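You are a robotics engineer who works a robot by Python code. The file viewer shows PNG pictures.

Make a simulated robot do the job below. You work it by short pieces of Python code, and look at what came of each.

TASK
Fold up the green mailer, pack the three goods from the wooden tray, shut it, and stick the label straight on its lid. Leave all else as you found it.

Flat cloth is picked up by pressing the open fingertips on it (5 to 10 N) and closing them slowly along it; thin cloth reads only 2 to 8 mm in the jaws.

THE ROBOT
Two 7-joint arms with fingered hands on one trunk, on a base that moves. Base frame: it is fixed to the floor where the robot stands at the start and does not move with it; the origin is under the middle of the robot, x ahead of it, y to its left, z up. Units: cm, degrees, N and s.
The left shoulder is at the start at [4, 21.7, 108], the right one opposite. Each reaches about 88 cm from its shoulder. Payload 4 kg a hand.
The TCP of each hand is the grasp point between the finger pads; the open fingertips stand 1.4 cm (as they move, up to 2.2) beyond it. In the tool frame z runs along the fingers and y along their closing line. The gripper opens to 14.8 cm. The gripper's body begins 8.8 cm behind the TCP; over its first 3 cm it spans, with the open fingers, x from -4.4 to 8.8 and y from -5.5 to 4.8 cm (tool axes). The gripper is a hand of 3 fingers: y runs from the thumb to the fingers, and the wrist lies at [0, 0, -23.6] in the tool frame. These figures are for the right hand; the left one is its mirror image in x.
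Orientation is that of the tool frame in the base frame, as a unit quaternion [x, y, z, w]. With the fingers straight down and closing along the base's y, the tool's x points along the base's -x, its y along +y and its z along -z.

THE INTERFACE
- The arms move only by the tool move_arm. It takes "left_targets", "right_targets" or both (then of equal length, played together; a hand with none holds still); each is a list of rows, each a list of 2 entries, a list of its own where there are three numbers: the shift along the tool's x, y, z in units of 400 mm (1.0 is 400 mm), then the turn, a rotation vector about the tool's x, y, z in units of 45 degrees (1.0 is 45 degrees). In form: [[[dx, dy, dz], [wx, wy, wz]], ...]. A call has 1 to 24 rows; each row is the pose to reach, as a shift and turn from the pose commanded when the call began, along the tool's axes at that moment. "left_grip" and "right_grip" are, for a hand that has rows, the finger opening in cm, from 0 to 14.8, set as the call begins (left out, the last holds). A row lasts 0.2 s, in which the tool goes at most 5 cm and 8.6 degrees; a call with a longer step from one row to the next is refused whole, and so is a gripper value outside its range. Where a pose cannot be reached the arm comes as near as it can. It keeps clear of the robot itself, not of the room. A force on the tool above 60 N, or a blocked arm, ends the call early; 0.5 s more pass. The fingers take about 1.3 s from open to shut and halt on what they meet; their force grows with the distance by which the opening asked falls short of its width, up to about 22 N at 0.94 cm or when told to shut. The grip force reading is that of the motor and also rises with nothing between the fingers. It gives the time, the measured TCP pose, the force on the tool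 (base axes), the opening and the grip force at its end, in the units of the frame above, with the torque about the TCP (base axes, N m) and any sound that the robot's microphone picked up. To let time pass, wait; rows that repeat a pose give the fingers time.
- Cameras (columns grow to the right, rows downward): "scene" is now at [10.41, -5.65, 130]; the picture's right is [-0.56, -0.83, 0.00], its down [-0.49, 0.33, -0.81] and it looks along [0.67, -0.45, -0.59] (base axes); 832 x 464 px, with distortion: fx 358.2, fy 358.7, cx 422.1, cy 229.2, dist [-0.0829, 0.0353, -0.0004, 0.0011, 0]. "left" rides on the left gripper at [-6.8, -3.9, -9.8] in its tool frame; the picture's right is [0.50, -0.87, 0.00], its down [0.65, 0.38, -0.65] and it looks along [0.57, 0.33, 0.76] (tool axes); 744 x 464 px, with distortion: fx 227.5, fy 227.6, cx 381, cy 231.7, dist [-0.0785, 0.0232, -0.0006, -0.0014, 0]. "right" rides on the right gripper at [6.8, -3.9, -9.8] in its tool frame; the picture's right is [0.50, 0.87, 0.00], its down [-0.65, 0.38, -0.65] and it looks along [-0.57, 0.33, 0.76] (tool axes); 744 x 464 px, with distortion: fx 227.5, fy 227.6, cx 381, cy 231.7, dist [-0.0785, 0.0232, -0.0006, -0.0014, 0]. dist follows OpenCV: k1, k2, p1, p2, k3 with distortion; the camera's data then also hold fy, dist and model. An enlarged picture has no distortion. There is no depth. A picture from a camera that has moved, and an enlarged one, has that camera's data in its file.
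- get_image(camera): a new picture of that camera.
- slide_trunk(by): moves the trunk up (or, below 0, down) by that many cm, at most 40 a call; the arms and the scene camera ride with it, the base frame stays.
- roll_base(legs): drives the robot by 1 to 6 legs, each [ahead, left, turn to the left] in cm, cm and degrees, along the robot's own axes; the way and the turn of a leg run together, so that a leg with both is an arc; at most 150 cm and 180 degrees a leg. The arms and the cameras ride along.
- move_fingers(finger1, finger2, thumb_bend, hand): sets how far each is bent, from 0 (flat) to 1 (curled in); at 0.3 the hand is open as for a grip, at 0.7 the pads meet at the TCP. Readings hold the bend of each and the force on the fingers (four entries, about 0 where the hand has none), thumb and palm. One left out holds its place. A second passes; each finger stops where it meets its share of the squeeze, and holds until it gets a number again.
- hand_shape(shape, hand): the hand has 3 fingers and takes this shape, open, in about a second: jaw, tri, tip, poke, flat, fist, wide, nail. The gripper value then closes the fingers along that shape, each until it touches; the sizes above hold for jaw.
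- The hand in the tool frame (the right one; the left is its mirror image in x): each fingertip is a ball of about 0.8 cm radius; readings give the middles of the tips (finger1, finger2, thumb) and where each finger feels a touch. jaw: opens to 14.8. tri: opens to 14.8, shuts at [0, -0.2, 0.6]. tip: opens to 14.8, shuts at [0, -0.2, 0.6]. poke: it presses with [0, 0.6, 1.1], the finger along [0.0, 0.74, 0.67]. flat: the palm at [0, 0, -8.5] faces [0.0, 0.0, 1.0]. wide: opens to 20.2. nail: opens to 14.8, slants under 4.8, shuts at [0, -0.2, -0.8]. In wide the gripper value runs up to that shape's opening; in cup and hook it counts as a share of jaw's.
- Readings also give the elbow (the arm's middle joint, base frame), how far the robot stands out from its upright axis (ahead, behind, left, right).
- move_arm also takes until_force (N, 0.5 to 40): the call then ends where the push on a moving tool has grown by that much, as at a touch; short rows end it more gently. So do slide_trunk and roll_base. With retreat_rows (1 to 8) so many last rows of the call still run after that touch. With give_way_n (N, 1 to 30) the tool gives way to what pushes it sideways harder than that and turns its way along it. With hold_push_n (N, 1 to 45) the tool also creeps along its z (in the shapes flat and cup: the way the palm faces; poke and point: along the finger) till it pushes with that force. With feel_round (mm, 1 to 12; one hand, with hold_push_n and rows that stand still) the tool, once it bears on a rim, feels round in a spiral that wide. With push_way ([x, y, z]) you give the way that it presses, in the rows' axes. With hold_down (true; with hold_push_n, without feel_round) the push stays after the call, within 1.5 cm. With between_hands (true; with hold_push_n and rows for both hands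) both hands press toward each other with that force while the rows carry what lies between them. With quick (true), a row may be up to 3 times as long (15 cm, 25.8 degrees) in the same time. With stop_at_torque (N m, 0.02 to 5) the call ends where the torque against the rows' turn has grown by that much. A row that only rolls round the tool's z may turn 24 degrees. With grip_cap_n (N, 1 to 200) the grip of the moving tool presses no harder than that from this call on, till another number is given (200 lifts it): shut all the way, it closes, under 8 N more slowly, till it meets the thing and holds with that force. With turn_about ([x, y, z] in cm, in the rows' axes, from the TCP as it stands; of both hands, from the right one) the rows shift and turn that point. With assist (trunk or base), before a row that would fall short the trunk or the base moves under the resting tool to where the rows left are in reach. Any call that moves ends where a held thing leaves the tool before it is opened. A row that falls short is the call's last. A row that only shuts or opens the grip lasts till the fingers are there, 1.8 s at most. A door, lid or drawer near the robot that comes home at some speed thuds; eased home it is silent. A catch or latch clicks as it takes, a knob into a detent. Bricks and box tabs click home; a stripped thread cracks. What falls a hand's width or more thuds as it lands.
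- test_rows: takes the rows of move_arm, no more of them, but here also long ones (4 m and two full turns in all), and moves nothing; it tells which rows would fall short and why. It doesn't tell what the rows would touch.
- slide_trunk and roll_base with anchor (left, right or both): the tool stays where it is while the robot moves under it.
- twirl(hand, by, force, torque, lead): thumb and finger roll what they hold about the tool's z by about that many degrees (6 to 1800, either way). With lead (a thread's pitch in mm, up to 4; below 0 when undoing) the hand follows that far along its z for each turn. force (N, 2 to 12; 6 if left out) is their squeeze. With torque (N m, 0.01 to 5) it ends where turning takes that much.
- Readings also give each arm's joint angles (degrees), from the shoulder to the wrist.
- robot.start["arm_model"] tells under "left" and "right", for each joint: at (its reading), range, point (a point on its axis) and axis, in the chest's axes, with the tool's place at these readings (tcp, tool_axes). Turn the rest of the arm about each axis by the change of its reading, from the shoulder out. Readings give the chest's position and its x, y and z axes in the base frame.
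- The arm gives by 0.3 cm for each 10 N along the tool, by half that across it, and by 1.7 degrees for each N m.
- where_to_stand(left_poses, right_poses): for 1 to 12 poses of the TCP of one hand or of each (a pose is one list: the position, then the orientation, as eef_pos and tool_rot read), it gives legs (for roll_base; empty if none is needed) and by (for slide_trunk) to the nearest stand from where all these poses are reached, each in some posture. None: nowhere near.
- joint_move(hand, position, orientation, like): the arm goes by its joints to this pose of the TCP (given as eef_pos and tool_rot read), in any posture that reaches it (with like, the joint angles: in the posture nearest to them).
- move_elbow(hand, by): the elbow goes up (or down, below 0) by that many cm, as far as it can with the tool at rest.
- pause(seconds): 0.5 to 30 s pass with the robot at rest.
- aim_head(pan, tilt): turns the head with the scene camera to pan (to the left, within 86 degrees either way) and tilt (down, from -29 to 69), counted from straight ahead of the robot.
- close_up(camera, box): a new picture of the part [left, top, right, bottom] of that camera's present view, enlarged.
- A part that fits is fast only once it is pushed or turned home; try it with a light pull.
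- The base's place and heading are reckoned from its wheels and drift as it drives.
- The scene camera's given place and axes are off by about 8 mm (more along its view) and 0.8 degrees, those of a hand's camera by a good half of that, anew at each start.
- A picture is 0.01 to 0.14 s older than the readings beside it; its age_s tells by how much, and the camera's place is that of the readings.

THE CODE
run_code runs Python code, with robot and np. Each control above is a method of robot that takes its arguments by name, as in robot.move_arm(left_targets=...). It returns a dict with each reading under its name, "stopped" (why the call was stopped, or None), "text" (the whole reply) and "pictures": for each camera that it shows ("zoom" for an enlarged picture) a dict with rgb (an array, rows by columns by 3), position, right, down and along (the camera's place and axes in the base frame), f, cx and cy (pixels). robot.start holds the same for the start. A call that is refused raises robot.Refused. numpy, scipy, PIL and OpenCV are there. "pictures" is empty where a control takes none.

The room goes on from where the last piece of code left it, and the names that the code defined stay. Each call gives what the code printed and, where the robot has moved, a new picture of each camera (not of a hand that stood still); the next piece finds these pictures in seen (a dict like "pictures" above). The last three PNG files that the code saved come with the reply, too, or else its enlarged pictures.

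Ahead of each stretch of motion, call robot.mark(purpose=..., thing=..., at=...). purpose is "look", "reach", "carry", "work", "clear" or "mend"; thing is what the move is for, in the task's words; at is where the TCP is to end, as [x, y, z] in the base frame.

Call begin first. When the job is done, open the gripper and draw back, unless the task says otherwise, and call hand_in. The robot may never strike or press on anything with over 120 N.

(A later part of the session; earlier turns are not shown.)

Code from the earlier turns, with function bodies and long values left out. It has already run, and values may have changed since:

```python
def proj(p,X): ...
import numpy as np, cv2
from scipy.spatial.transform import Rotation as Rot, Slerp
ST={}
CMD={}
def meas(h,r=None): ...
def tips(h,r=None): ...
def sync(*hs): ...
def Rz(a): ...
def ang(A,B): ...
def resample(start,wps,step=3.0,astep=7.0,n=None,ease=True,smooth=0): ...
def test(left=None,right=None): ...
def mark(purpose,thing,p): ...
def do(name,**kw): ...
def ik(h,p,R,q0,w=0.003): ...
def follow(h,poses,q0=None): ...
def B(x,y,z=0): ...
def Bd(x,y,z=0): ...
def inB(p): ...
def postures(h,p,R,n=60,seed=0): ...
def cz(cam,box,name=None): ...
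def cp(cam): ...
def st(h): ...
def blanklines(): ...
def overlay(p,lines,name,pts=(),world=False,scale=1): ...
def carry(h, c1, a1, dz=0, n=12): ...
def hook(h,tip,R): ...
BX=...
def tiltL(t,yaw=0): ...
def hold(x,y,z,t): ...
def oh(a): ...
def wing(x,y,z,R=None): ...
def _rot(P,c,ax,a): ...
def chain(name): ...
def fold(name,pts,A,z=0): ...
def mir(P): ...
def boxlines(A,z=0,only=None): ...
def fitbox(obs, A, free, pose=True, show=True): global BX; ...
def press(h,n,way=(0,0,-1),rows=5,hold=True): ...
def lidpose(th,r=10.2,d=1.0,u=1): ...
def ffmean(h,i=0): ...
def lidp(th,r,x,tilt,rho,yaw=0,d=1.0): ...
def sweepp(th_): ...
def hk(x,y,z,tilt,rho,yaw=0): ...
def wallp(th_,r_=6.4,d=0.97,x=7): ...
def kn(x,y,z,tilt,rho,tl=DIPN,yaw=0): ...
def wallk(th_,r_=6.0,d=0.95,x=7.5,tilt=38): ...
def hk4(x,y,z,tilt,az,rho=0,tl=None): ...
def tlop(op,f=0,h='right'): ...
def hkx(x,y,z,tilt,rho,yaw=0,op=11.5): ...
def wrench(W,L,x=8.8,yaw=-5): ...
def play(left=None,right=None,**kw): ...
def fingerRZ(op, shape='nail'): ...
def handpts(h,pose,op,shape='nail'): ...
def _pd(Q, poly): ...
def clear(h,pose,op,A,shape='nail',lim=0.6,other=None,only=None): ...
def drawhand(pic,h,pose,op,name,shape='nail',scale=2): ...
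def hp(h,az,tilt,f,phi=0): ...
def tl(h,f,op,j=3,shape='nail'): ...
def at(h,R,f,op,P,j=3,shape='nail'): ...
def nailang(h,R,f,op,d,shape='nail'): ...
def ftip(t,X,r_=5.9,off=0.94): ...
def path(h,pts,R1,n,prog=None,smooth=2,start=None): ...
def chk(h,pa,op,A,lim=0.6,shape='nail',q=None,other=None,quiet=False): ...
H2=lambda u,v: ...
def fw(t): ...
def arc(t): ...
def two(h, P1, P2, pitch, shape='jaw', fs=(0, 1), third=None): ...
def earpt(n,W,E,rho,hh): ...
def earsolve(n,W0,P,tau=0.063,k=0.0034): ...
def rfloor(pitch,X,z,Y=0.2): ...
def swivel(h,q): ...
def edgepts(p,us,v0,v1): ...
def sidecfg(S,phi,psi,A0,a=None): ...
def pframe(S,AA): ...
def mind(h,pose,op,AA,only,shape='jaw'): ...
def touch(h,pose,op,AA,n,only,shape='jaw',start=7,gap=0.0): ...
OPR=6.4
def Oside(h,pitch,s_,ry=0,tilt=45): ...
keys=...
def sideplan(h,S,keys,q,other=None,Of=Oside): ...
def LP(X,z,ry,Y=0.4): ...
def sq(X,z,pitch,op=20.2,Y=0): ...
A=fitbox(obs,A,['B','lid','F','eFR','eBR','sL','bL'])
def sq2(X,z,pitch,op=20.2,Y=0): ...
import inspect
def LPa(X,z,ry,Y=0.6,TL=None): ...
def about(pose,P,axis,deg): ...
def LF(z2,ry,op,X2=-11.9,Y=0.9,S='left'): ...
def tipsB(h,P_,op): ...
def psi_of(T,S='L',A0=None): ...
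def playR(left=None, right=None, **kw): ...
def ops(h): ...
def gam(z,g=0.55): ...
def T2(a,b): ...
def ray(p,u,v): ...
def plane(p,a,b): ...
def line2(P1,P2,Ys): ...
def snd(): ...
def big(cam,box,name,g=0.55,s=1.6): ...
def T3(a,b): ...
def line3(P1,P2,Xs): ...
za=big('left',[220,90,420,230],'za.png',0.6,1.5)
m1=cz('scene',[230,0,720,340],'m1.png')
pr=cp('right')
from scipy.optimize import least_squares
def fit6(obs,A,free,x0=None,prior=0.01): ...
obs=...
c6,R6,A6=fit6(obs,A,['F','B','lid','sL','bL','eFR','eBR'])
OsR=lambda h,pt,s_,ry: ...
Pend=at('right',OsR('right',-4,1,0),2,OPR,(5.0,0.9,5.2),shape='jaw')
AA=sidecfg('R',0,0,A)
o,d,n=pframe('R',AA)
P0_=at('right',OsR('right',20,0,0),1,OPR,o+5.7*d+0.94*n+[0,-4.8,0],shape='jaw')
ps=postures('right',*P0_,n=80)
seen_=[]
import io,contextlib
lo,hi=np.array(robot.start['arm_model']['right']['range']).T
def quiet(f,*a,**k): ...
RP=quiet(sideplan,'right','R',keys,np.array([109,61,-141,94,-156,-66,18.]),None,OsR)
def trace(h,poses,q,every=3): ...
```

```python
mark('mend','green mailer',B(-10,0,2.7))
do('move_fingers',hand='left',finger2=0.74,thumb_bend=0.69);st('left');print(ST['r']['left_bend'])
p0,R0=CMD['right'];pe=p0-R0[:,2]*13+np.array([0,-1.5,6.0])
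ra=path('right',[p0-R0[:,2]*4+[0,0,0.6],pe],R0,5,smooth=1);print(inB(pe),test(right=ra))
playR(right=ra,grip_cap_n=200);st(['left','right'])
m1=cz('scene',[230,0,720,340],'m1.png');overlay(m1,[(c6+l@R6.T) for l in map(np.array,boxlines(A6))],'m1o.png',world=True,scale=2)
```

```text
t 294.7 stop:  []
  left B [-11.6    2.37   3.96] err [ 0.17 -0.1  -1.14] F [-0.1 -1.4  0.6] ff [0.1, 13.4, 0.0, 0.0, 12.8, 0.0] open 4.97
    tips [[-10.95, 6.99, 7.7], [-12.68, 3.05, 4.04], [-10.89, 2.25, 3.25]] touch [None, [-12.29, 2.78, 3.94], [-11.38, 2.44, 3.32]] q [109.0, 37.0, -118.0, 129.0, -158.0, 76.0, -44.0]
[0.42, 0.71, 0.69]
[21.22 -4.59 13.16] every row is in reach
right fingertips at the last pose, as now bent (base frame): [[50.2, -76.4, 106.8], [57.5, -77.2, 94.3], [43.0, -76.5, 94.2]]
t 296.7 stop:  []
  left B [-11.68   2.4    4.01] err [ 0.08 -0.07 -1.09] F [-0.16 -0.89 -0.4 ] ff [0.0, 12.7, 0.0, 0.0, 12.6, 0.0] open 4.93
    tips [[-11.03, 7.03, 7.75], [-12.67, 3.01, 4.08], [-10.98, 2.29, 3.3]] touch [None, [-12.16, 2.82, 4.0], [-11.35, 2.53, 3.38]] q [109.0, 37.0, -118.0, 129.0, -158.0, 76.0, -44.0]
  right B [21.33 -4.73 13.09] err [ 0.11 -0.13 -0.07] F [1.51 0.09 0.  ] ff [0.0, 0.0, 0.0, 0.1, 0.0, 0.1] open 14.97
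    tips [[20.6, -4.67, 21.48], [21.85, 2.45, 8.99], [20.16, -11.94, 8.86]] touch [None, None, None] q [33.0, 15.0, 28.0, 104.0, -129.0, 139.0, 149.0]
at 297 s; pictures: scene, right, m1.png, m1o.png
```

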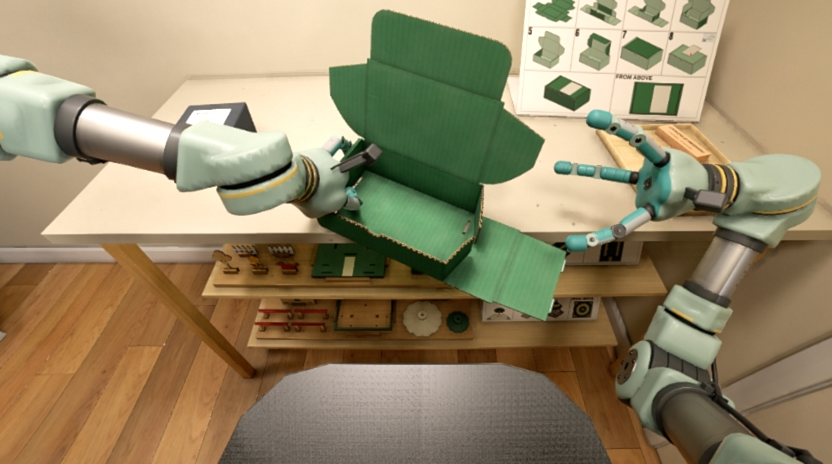

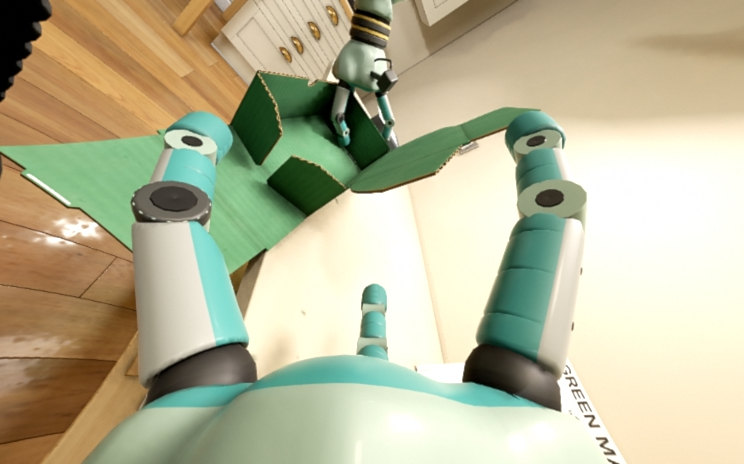

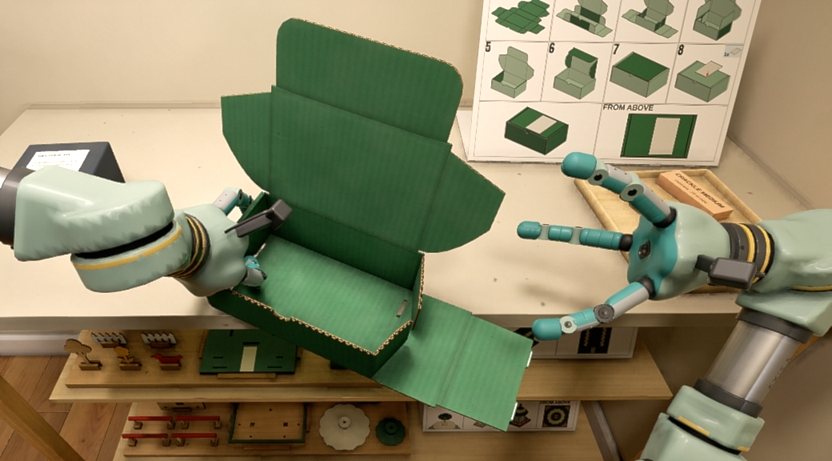

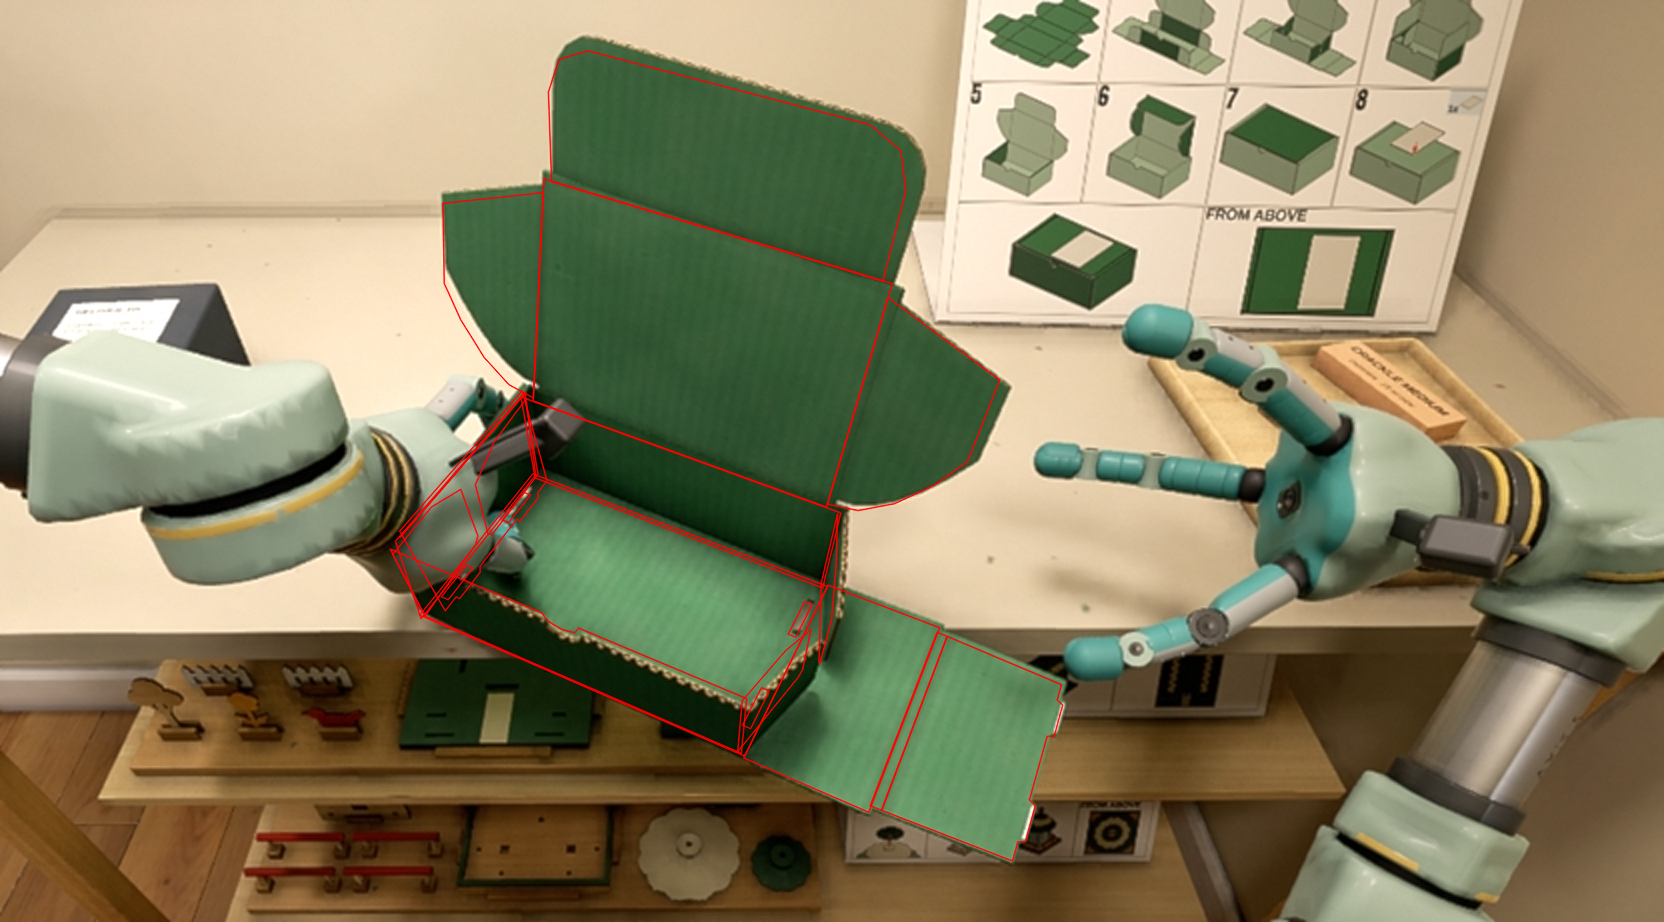

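```python
za=big('left',[220,90,420,230],'za.png',0.6,1.5);zb=big('left',[390,220,520,330],'zb.png',0.4,1.5);print(snd())
zc=big('right',[320,90,410,180],'zc.png',0.5,1.5)
```

```text
[]
at 297 s; pictures: za.png, zb.png, zc.png
```

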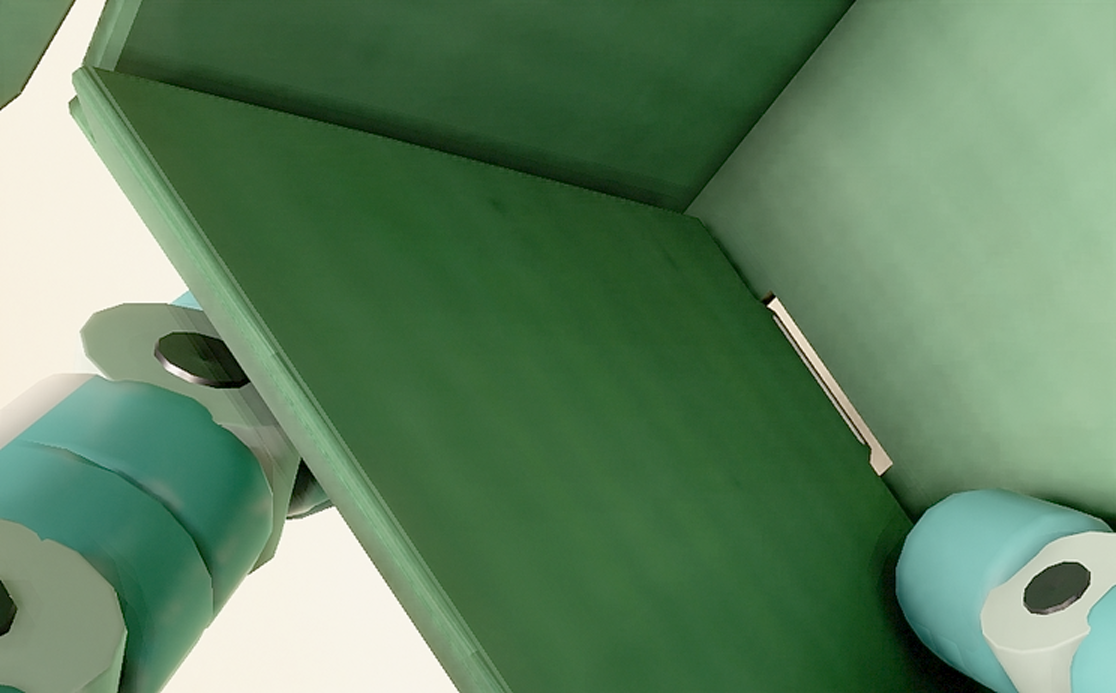

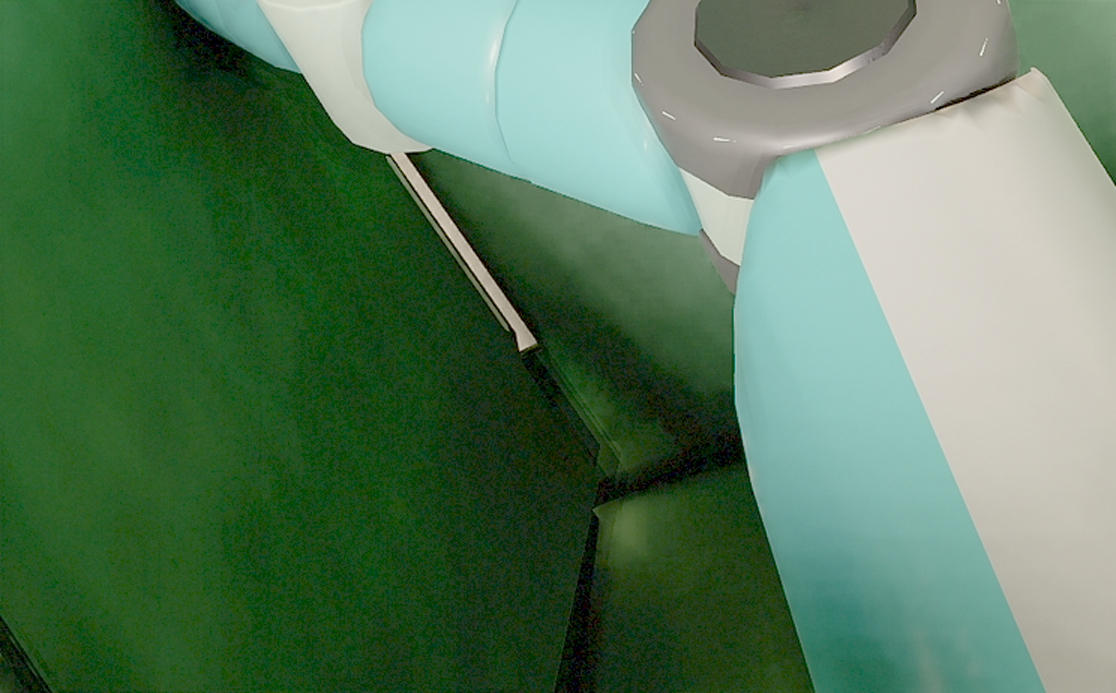

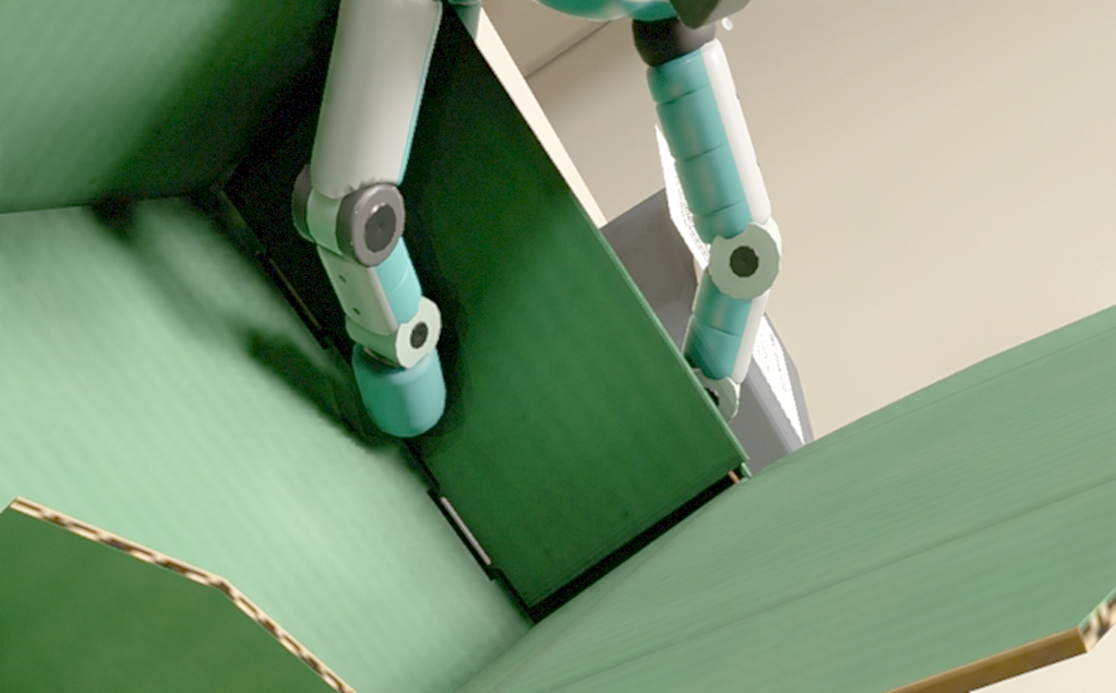

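```python
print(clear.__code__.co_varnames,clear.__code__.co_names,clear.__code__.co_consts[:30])
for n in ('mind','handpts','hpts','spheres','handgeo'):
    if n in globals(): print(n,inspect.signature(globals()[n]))
pm,Rm=meas('left');Lrel=((pm-c6)@R6,R6.T@Rm)
A.update(sL=90,aL=60,bL=120,eFL=90,eBL=90)
PL=(B(*Lrel[0]),Rz(BX['a'])@Lrel[1]);oL=ops('left');print(oL,tipsB('left',PL,oL).round(2))
import time;t0=time.time()
P_=at('right',hp('right',180,0,0),0,12,(-10.5,3.6,8.45),shape='jaw');print(clear('right',P_,[12,0,0],A,'jaw',1.5,other=('left',PL,oL,'jaw')),time.time()-t0)
```

```text
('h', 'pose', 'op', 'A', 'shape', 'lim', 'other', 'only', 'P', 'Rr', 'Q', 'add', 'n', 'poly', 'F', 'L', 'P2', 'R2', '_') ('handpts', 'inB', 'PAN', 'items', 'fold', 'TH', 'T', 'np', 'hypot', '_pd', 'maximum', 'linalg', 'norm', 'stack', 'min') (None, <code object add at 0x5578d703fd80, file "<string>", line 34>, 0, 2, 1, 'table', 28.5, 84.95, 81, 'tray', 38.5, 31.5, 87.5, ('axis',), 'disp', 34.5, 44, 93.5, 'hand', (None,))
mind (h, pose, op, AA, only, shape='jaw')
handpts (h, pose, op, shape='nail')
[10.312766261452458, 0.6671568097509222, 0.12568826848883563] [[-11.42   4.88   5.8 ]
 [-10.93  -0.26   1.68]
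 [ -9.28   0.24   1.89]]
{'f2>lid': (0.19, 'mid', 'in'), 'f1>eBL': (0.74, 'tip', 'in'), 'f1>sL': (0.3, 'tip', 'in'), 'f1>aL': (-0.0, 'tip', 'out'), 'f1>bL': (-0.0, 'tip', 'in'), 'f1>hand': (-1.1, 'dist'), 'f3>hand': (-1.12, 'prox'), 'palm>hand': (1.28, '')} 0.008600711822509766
at 297 s; pictures: none, as the robot has not moved
```

```python
from scipy.optimize import differential_evolution
pin=B(-10.5,0.1,2.0)
def mkR(x,f):
    tx,ty,roll,opf,opo,Y=x[:6]
    R_=Rot.from_rotvec(Bd(0,1,0)*np.radians(tx)).as_matrix()@Rot.from_rotvec(Bd(1,0,0)*np.radians(ty)).as_matrix()@hp('right',roll,0,f)
    o=[opo]*3;o[f]=opf
    return at('right',R_,f,opf,(-10.5,Y,8.45),shape='jaw'),o
def score(x,f,show=False):
    P_,o=mkR(x,f);PL2=about(PL,pin,Bd(0,1,0),x[6]);ol=[x[7],1.6,0.6]
    c=clear('right',P_,o,A,'jaw',4,other=('left',PL2,ol,'jaw'));nm='f%d>'%(f+1)
    v={k:t[0]+(0.8 if not k.endswith('hand') else 0) for k,t in c.items() if not(k.startswith(nm) and k[3:] in('aL','bL','sL','eBL','eFL','B'))}
    if show: print(sorted([(round(t,1),k) for k,t in v.items()])[:6])
    return -min(list(v.values())+[4])
res={}
for f in (0,1,2):
    s=differential_evolution(score,[(-20,45),(-15,40),(100,260),(4,20),(-1,20),(2.5,5.3),(-22,0),(2,11)],args=(f,),maxiter=22,popsize=8,seed=1,tol=0.01,polish=False)
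    res[f]=s.x;print(f,round(-s.fun,2),s.x.round(1));score(s.x,f,True)
    ps=postures('right',*mkR(s.x,f)[0],n=25);print([(round(m_),q_.round().astype(int).tolist()) for m_,q_,el in ps[:3]])
```

```text
0 1.84 [ 24.5  -0.1 169.   16.7  -0.2   2.5 -21.6  10.8]
[(1.8, 'f1>hand'), (2.3, 'cam>hand'), (2.5, 'f2>B'), (2.5, 'f2>lid'), (3.4, 'palm>hand'), (3.6, 'palm>lid')]
[(35, [69, 12, -49, 90, 121, -127, 95]), (35, [69, 12, -48, 90, 121, -128, 95]), (20, [105, 20, -107, 90, -83, 65, -152])]
1 2.28 [ 21.9  -2.3 156.9  18.    2.5   4.5 -21.8   2. ]
[(2.3, 'f2>hand'), (2.3, 'f2>wL'), (2.3, 'f3>B'), (2.3, 'f3>lid'), (2.4, 'f2>lid'), (2.9, 'f1>F')]
[(42, [92, 19, -86, 87, -105, 89, 95]), (37, [75, 14, -58, 87, 124, -120, -17]), (37, [75, 14, -57, 87, 124, -120, -16])]
2 1.38 [ 30.7  11.  143.9  14.3  18.5   4.2 -19.6   5.1]
[(1.4, 'f1>base'), (1.4, 'f3>hand'), (1.4, 'palm>hand'), (1.7, 'cam>lid'), (1.8, 'f1>table'), (2.5, 'f2>F')]
[(46, [90, 23, -86, 104, -117, 73, 14]), (44, [103, 22, -103, 104, -104, 56, 20]), (37, [82, 22, -75, 104, -127, 85, 8])]
at 297 s; pictures: none, as the robot has not moved
```

```python
for ryl in (0,-10):
  for f in (1,0,2):
    s=differential_evolution(score,[(-25,45),(-15,40),(100,260),(4,20),(-1,20),(2.5,5.5),(ryl-0.01,ryl),(2,11)],args=(f,),maxiter=25,popsize=8,seed=2,tol=0.01,polish=False)
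    res[(ryl,f)]=s.x;print(ryl,f,round(-s.fun,2),s.x.round(1));score(s.x,f,True)
    ps=postures('right',*mkR(s.x,f)[0],n=20);print('    ',[(round(m_),q_.round().astype(int).tolist()) for m_,q_,el in ps[:2]])
```

```text
0 1 1.18 [ -9.2  -7.  150.4   7.9   0.3   5.1  -0.    3.2]
[(1.2, 'f1>hand'), (1.4, 'f2>wL'), (1.6, 'f2>hand'), (1.9, 'f2>lid'), (2.9, 'f3>lid'), (3.3, 'palm>tuck')]
     [(8, [103, -15, -96, 36, -126, 135, 63]), (8, [99, -15, -83, 36, 149, -145, -9])]
0 0 1.57 [-24.1  -9.9 155.9  19.9  12.6   5.2  -0.    2.9]
[(1.6, 'f1>wL'), (1.6, 'f3>hand'), (1.8, 'f1>hand'), (1.8, 'f1>lid'), (3.6, 'cam>hand'), (3.6, 'f2>lid')]
     [(1, [105, -15, -100, 39, -149, 163, 156])]
0 2 1.66 [-20.5 -13.4 106.6  18.7  18.7   5.2  -0.    2.8]
[(1.7, 'f3>wL'), (1.8, 'f3>hand'), (1.8, 'f3>lid'), (2.2, 'f1>hand'), (2.3, 'f2>hand'), (3.6, 'palm>hand')]
     [(2, [105, -21, -98, 38, -137, 158, -22]), (1, [108, -22, -108, 38, -119, 148, -15])]
-10 1 1.95 [ 17.8  -6.5 157.   15.6   0.9   4.9 -10.    2.1]
[(1.9, 'palm>hand'), (2.0, 'f2>hand'), (2.0, 'f2>wL'), (2.0, 'f3>lid'), (2.1, 'f1>hand'), (2.1, 'f2>lid')]
     [(37, [94, 14, -84, 76, -106, 101, 86]), (32, [80, 9, -58, 76, 132, -129, -15])]
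-10 0 1.67 [-24.1 -12.7 149.2  18.5  11.6   4.6 -10.    2.2]
[(1.7, 'f1>hand'), (1.8, 'f3>hand'), (2.2, 'f1>wL'), (2.4, 'f1>lid'), (3.0, 'palm>hand'), (3.6, 'cam>hand')]
     [(1, [107, -18, -107, 34, -140, 163, 161]), (1, [111, -20, -123, 34, -113, 148, 171])]
-10 2 1.61 [ 39.1  -8.8 150.7  18.1   1.3   5.2 -10.    4.5]
[(1.6, 'f2>hand'), (1.6, 'f3>hand'), (1.6, 'f3>wL'), (1.7, 'cam>lid'), (1.7, 'f3>lid'), (1.8, 'wrist>wR')]
     [(47, [85, 24, -85, 84, -87, 75, -29]), (46, [95, 23, -100, 84, -71, 64, -31])]
at 297 s; pictures: none, as the robot has not moved
```

```python
sync('left');pm,Rm=meas('left');Lrel=((pm-c6)@R6,R6.T@Rm)
g6=np.array([-10.5,0.1,2.0]);G0=c6+R6@g6;G1=B(*g6);y0,pt0,rl0=Rot.from_matrix(R6).as_euler('ZYX',degrees=True)
la=[]
for sl_,sy,dz in [(0.2,0,0),(0.5,0.02,0),(0.8,0.1,0.1),(1,0.22,0.25),(1,0.36,0.25),(1,0.5,0.25),(1,0.64,0.25),(1,0.78,0.25),(1,0.9,0.2),(1,0.97,0.1),(1,1,0),(1,1,-0.1)]:
    Rb=Rot.from_euler('ZYX',[y0+(BX['a']-y0)*sy,pt0*(1-sl_),rl0*(1-sl_)],degrees=True).as_matrix()
    G=np.r_[(G0+(G1-G0)*sy)[:2],G0[2]+(G1[2]-G0[2])*sl_+dz];la.append((G+Rb@(Lrel[0]-g6),Rb@Lrel[1]))
q=chk('left',la,oL,A,-5,'jaw')
s=differential_evolution(score,[(10,35),(-10,10),(140,180),(12,19),(0,3),(3.5,5),(-15.01,-15),(2,3)],args=(1,),maxiter=25,popsize=8,seed=2,tol=0.005,polish=False);xs=s.x;print(-s.fun,xs.round(1));score(xs,1,True)
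Pp,oR=mkR(xs,1);Pup=(Pp[0]+Bd(6,-1.5,10),Pp[1]);print(inB(Pp[0]),ang(Pp[1],CMD['right'][1]))
ra=path('right',[B(16,-5,19),Pup[0]],Pup[1],14,smooth=3)
q=chk('right',ra,15,A,2.5,'jaw',other=('left',la[-1],oL,'jaw'));print(test(right=ra))
```

```text
left end q [ 108.   24. -116.  126. -153.   95.  -27.] worst 0.0 elbow [-35.  17. 117.]
2.09 [ 23.1  -9.7 153.3  18.2   1.4   4.7 -15.    2. ]
[(2.1, 'f2>hand'), (2.1, 'f2>wL'), (2.2, 'f2>lid'), (2.2, 'wrist>tuck'), (2.7, 'f1>hand'), (2.7, 'f3>B')]
[-2.27  0.26  5.18] 108.53890355725856
  r 12 [ 4.7 -1.5 15.5] 0.0 {'f2>hand': (2.22, 'tip')}
  r 13 [ 3.7 -1.2 15.2] 0.0 {'f2>hand': (2.1, 'tip')}
right end q [  84.   18.  -51.   84. -134.  139.   73.] worst 0.0 elbow [ 31.  19. 106.]
every row is in reach
right fingertips at the last pose, as now bent (base frame): [[44.1, -60.9, 101.1], [55.5, -52.0, 102.4], [57.3, -65.2, 96.5]]
at 297 s; pictures: scene
```

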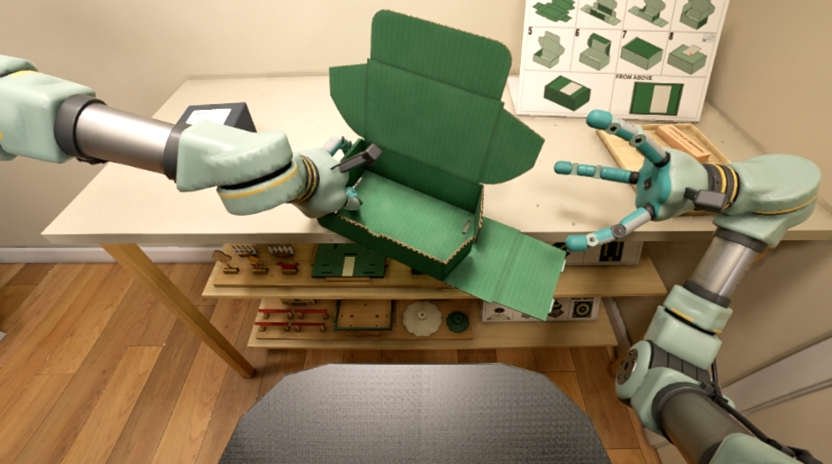

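```python
mark('mend','green mailer',la[-1][0])
playR(left=la);st('left');print(snd())
m1=cz('scene',[230,0,720,320],'m1.png');overlay(m1,boxlines(A),'m1o.png',scale=2)
```

```text
t 299.4 stop:  []
  left B [-9.89 -0.12  2.46] err [ 0.16 -0.14 -0.01] F [-0.37 -0.98 -1.1 ] ff [0.0, 12.9, 0.0, 0.0, 12.8, 0.0] open 4.91
    tips [[-11.4, 4.69, 5.69], [-11.06, 0.06, 2.45], [-9.15, 0.02, 1.84]] touch [None, [-10.58, 0.1, 2.4], [-9.66, 0.04, 1.89]] q [108.0, 25.0, -116.0, 127.0, -154.0, 96.0, -27.0]
[]
at 299 s; pictures: scene, left, m1.png, m1o.png
```

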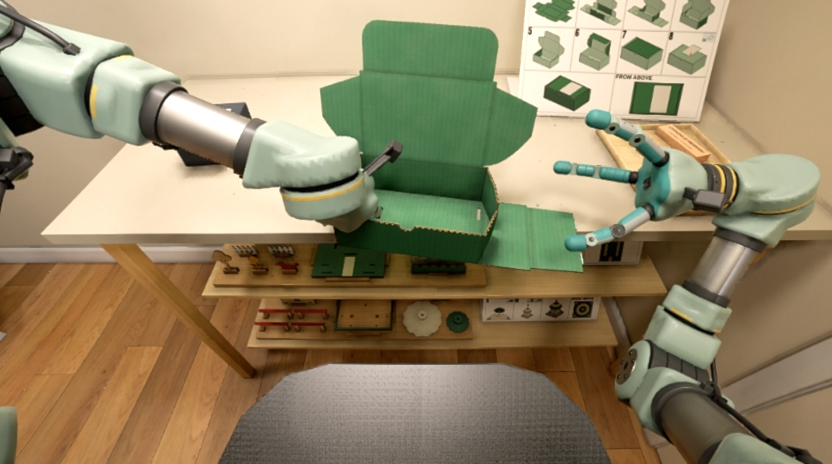

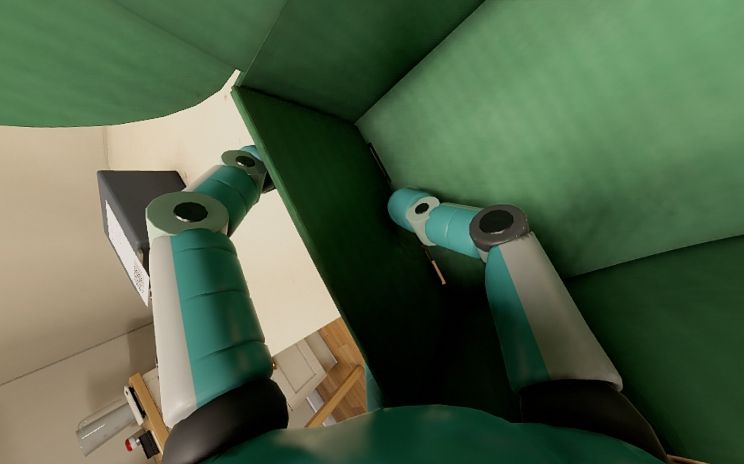

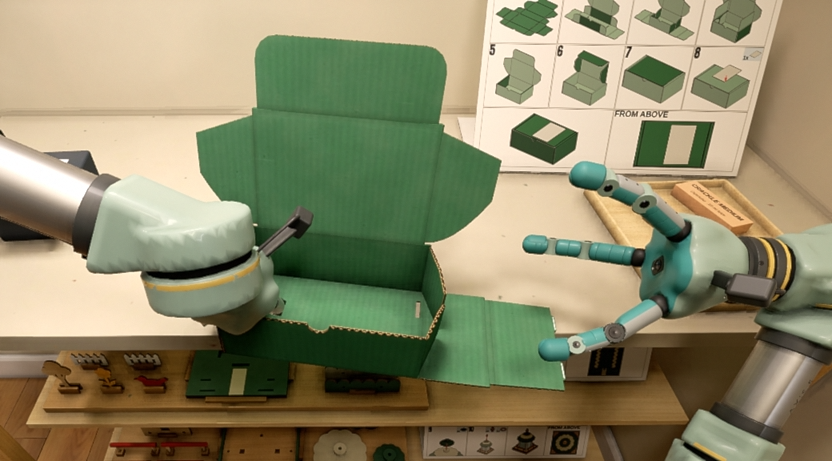

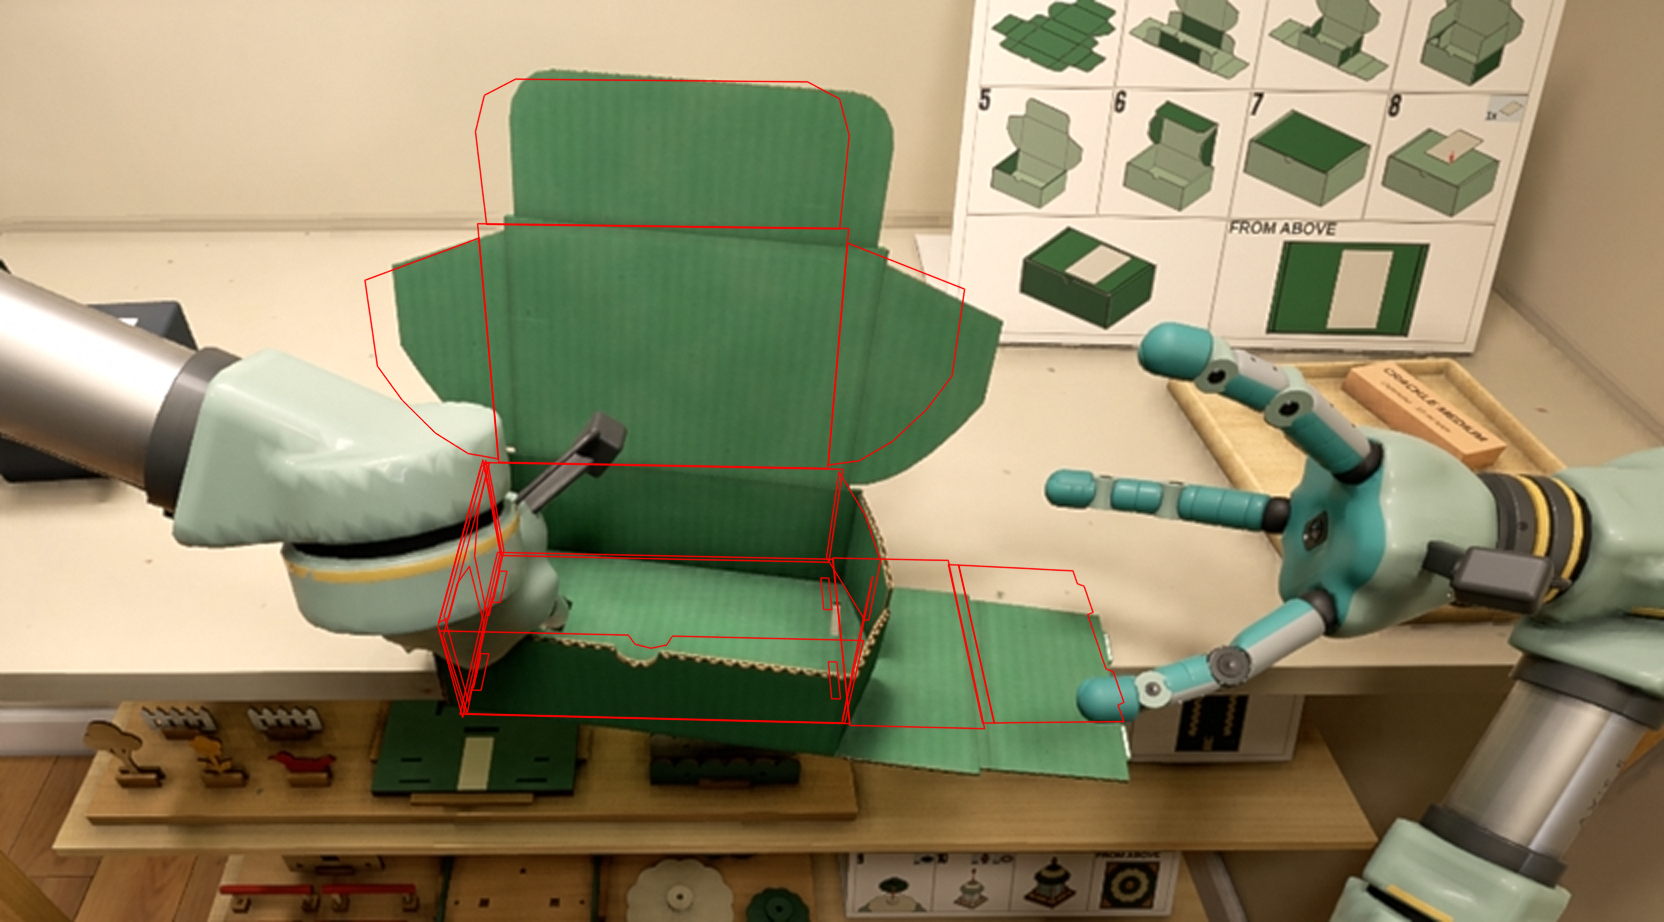

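```python
pl=cp('left')
obs=[(m1,'wL',(-16.15,24.2),H2(392,265)),(m1,'wR',(16.15,24.2),H2(1003,322)),(m1,'B',(10.6,14.1),H2(858,489)),(m1,'F',(10.6,-14.02,-0.14),H2(857,676)),(m1,'F',(0,-13,-0.14),H2(640,664)),
(m1,'base',(10.85,-6.8,-0.2),H2(836,757)),(m1,'bR',(26.03,-6.08),H2(1129,781)),(m1,'bR',(26.03,6.08),H2(1098,615)),(m1,'base',(10.22,3.54),H2(836,619)),(m1,'lid',(10.2,27.1),H2(888,250)),(m1,'lid',(-10.2,27.1),H2(505,216)),
(pl,'bL',(-18.85,6.4,-0.28),(238,86)),(pl,'bL',(-26.03,6.08,-0.28),(357,124)),(pl,'base',(-10.0,-4.94),(446,284))]
c6,R6,A6=fit6(obs,A,['F','B','lid'])
print('base corners',[(c6+R6@np.array([x,y,-0.3])).round(1) for x,y in ((-10.85,-6.7),(-10.85,6.7),(10.85,6.7),(10.85,-6.7))])
print(((tips('left')-c6)@R6).round(2).tolist(),((meas('left')[0]-c6)@R6).round(2));print((R6.T@meas('left')[1]).round(2))
```

```text
c [-0.36 30.11 85.49] ypr [-8.4  1.  -0.3] {'F': 83.9, 'B': 89.5, 'lid': -15.5} res [0.18 0.2  0.28 0.11 0.11 0.21 0.12 0.19 0.11 0.34 0.32 0.06 0.17 0.13]
base corners [array([-12.1,  25.1,  85.4]), array([-10.1,  38.3,  85.3]), array([11.3, 35.1, 85. ]), array([ 9.4, 21.9, 85. ])]
[[-12.22, 4.22, 5.31], [-11.31, -0.33, 2.06], [-9.39, -0.15, 1.49]] [-10.13  -0.37   2.09]
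[[-0.2  -0.97 -0.14]
 [-0.79  0.07  0.61]
 [-0.58  0.23 -0.78]]
at 299 s; pictures: none, as the robot has not moved
```

```python
BX['c']=np.array([c6[0],c6[1],85.3]);BX['a']=-8.4;A.update(F=84,B=89.5,lid=-15.5)
pm,Rm=CMD['left'];PL=(pm+np.array([0,0,-0.35]),Rm);pin=(tips('left')[1]+tips('left')[2])/2+np.array([0,0,-0.35]);print(inB(pin))
for ryl,o1 in ((-18,6),(-18,10.3),(-24,6)):
    PL2=about(PL,pin,Bd(0,1,0),ryl);print(ryl,o1,tipsB('left',PL2,[o1,1.0,0.2]).round(1).tolist(),clear('left',PL2,[o1,1.0,0.2],A,'jaw',0.8))
    s=differential_evolution(score,[(10,40),(-6,10),(140,180),(12,19),(0,3),(3.0,5.2),(ryl-0.01,ryl),(o1,o1+0.01)],args=(1,),maxiter=20,popsize=8,seed=2,tol=0.005,polish=False);res[(ryl,o1)]=s.x;print('  ',-s.fun,s.x.round(1));score(s.x,1,True)
```

```text
[-10.32  -0.23   1.8 ]
-18 6 [[-12.1, 2.9, 3.5], [-11.0, -0.7, 0.9], [-9.4, 0.1, 1.7]] {'f2>base': (0.13, 'tip', 'in'), 'f2>eFL': (-0.51, 'tip', 'out'), 'f3>eFL': (0.37, 'tip', 'in'), 'f1>eBL': (0.64, 'tip', 'out'), 'f2>eBL': (0.31, 'tip', 'out'), 'f3>eBL': (0.27, 'tip', 'in'), 'f1>sL': (0.34, 'tip', 'out'), 'f2>sL': (-0.81, 'tip', 'out'), 'f3>sL': (0.5, 'tip', 'in'), 'palm>aL': (0.79, '', 'out'), 'f2>bL': (-0.25, 'tip', 'in'), 'f3>bL': (-0.06, 'tip', 'out'), 'palm>bL': (0.79, '', 'in'), 'f2>table': (0.48, 'tip')}
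   2.2199999999999998 [ 24.6  -1.  157.8  17.9   1.7   4.7 -18.    6. ]
[(2.2, 'f2>hand'), (2.2, 'f2>wL'), (2.3, 'f2>lid'), (2.3, 'f3>B'), (2.3, 'f3>lid'), (2.8, 'f1>hand')]
-18 10.3 [[-13.2, 4.4, 4.6], [-11.0, -0.7, 0.9], [-9.4, 0.1, 1.7]] {'f2>base': (0.13, 'tip', 'in'), 'f2>eFL': (-0.51, 'tip', 'out'), 'f3>eFL': (0.37, 'tip', 'in'), 'f2>eBL': (0.31, 'tip', 'out'), 'f3>eBL': (0.27, 'tip', 'in'), 'f2>sL': (-0.81, 'tip', 'out'), 'f3>sL': (0.5, 'tip', 'in'), 'palm>aL': (0.79, '', 'out'), 'f2>bL': (-0.25, 'tip', 'in'), 'f3>bL': (-0.06, 'tip', 'out'), 'palm>bL': (0.79, '', 'in'), 'f2>table': (0.48, 'tip')}
   2.0700000000000003 [ 23.8  -0.8 155.1  17.3   1.3   4.8 -18.   10.3]
[(2.1, 'f2>hand'), (2.1, 'f2>wL'), (2.2, 'f2>lid'), (2.3, 'f1>hand'), (2.5, 'palm>hand'), (2.7, 'f3>B')]
-24 6 [[-12.3, 2.9, 3.3], [-10.9, -0.7, 0.9], [-9.4, 0.1, 1.8]] {'f2>base': (0.06, 'tip', 'in'), 'f2>eFL': (-0.59, 'tip', 'out'), 'f3>eFL': (0.38, 'tip', 'in'), 'f2>eBL': (0.28, 'tip', 'out'), 'f3>eBL': (0.27, 'tip', 'in'), 'f1>sL': (0.51, 'tip', 'out'), 'f2>sL': (-0.91, 'tip', 'out'), 'f3>sL': (0.5, 'tip', 'in'), 'f2>bL': (-0.34, 'tip', 'in'), 'f3>bL': (-0.06, 'tip', 'out'), 'f2>table': (0.41, 'tip')}
   2.56 [ 24.5  -4.7 156.2  18.6   0.3   4.3 -24.    6. ]
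[(2.6, 'f2>hand'), (2.6, 'f2>wL'), (2.7, 'f2>lid'), (3.2, 'f3>B'), (3.2, 'f3>lid'), (3.4, 'cam>eFR')]
at 299 s; pictures: none, as the robot has not moved
```

```python
xs=res[(-18,10.3)].copy();xs[5]=4.5;Pp,oR=mkR(xs,1)
la=[about((pm+np.array([0,0,-0.35*min(1,2*s)]),Rm),pin+np.array([0,0,0.35*(1-min(1,2*s))]),Bd(0,1,0),-18*s) for s in (0.1,0.25,0.42,0.6,0.77,0.92,1)]
Pup=(Pp[0]+Bd(1.0,0,3.2),Pp[1])
ra=path('right',[B(15,-5,17),B(5,-1.5,14.5),Pup[0]],Pup[1],18,prog=(0,0.8),smooth=3)
q=chk('right',ra,oR,A,1.8,'jaw',other=('left',la[-1],[10.3,1,0.2],'jaw'))
mark('reach','green mailer left wall top',Pup[0])
do('move_fingers',hand='right',finger1=0.665,finger2=0.19,thumb_bend=0.665);print(ops('right'))
print(test(left=la+[la[-1]]*11,right=ra))
```

```text
r 2 [18.1 -3.2 15.1] 0.0 {'f2>wR': (1.71, 'tip', 'in')}
right end q [  74.   14.  -50.   94. -146.  127.   89.] worst 0.0 elbow [ 28.  19. 100.]
[2.927692569068698, 17.375795108505997, 2.5400483088968957]
every row is in reach
left fingertips at the last pose, as now bent (base frame): [[57.4, -42.8, 89.8], [52.8, -44.4, 87.0], [52.9, -46.4, 87.0]]
right fingertips at the last pose, as now bent (base frame): [[50.9, -54.0, 92.5], [57.6, -46.6, 96.8], [54.4, -55.5, 91.8]]
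at 301 s; pictures: scene, right
```

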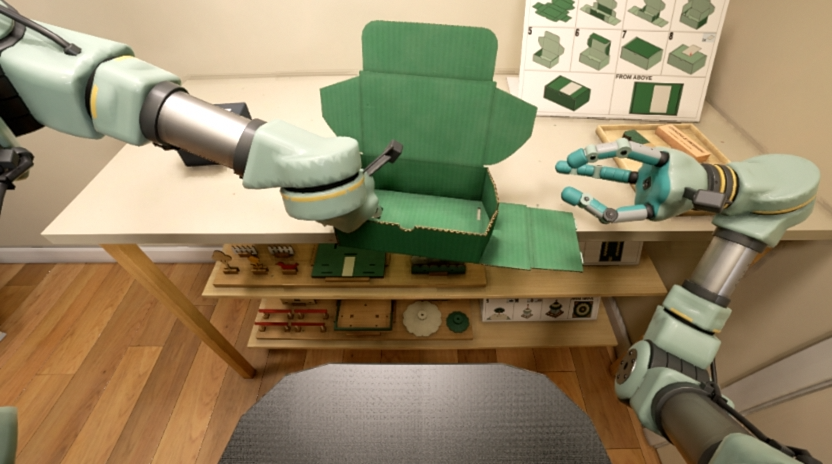

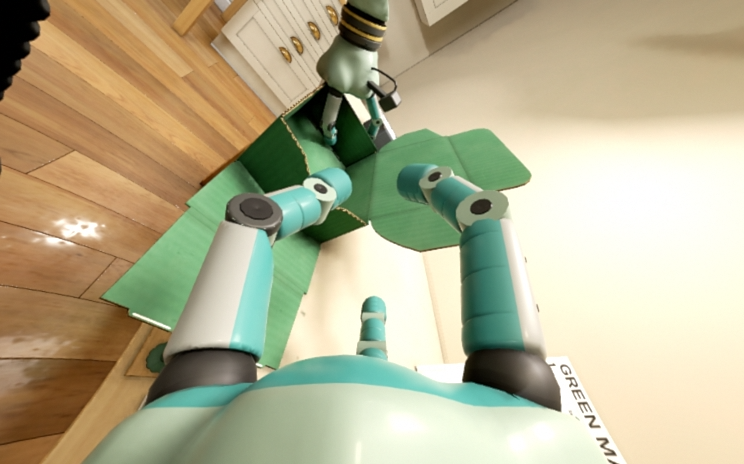

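```python
playR(left=la,right=ra);st(['left','right']);print(snd())
m1=cz('scene',[230,0,720,320],'m1.png');overlay(m1,boxlines(A),'m1o.png',scale=2)
pl=cp('left');overlay(gam(pl,0.7),boxlines(A),'pl.png',scale=2);pr=cp('right');overlay(gam(pr,0.7),boxlines(A),'pr.png',scale=2)
```

```text
t 305.5 stop:  []
  left B [-10.42  -0.37   2.06] err [-0.05 -0.13 -0.06] F [-0.03  0.6   0.  ] ff [0.1, 13.2, 0.1, 0.0, 13.1, 0.1] open 4.91
    tips [[-13.36, 4.22, 4.52], [-11.52, -0.15, 1.87], [-9.53, -0.15, 1.7]] touch [None, [-10.92, -0.01, 1.72], [-10.02, -0.23, 1.73]] q [100.0, 38.0, -107.0, 129.0, -153.0, 82.0, -22.0]
  right B [-1.63  0.61  7.97] err [ 0.11  0.09 -0.07] F [ 0.02 -0.4  -0.1 ] ff [0.0, 0.0, 0.1, 0.0, 0.0, 0.0] open 1.23
    tips [[-1.76, -0.96, 7.44], [-9.53, 4.6, 11.39], [-0.63, 1.52, 6.87]] touch [None, None, None] q [75.0, 15.0, -53.0, 96.0, -143.0, 125.0, 93.0]
[]
at 306 s; pictures: scene, right, left, m1o.png, pl.png, pr.png
```

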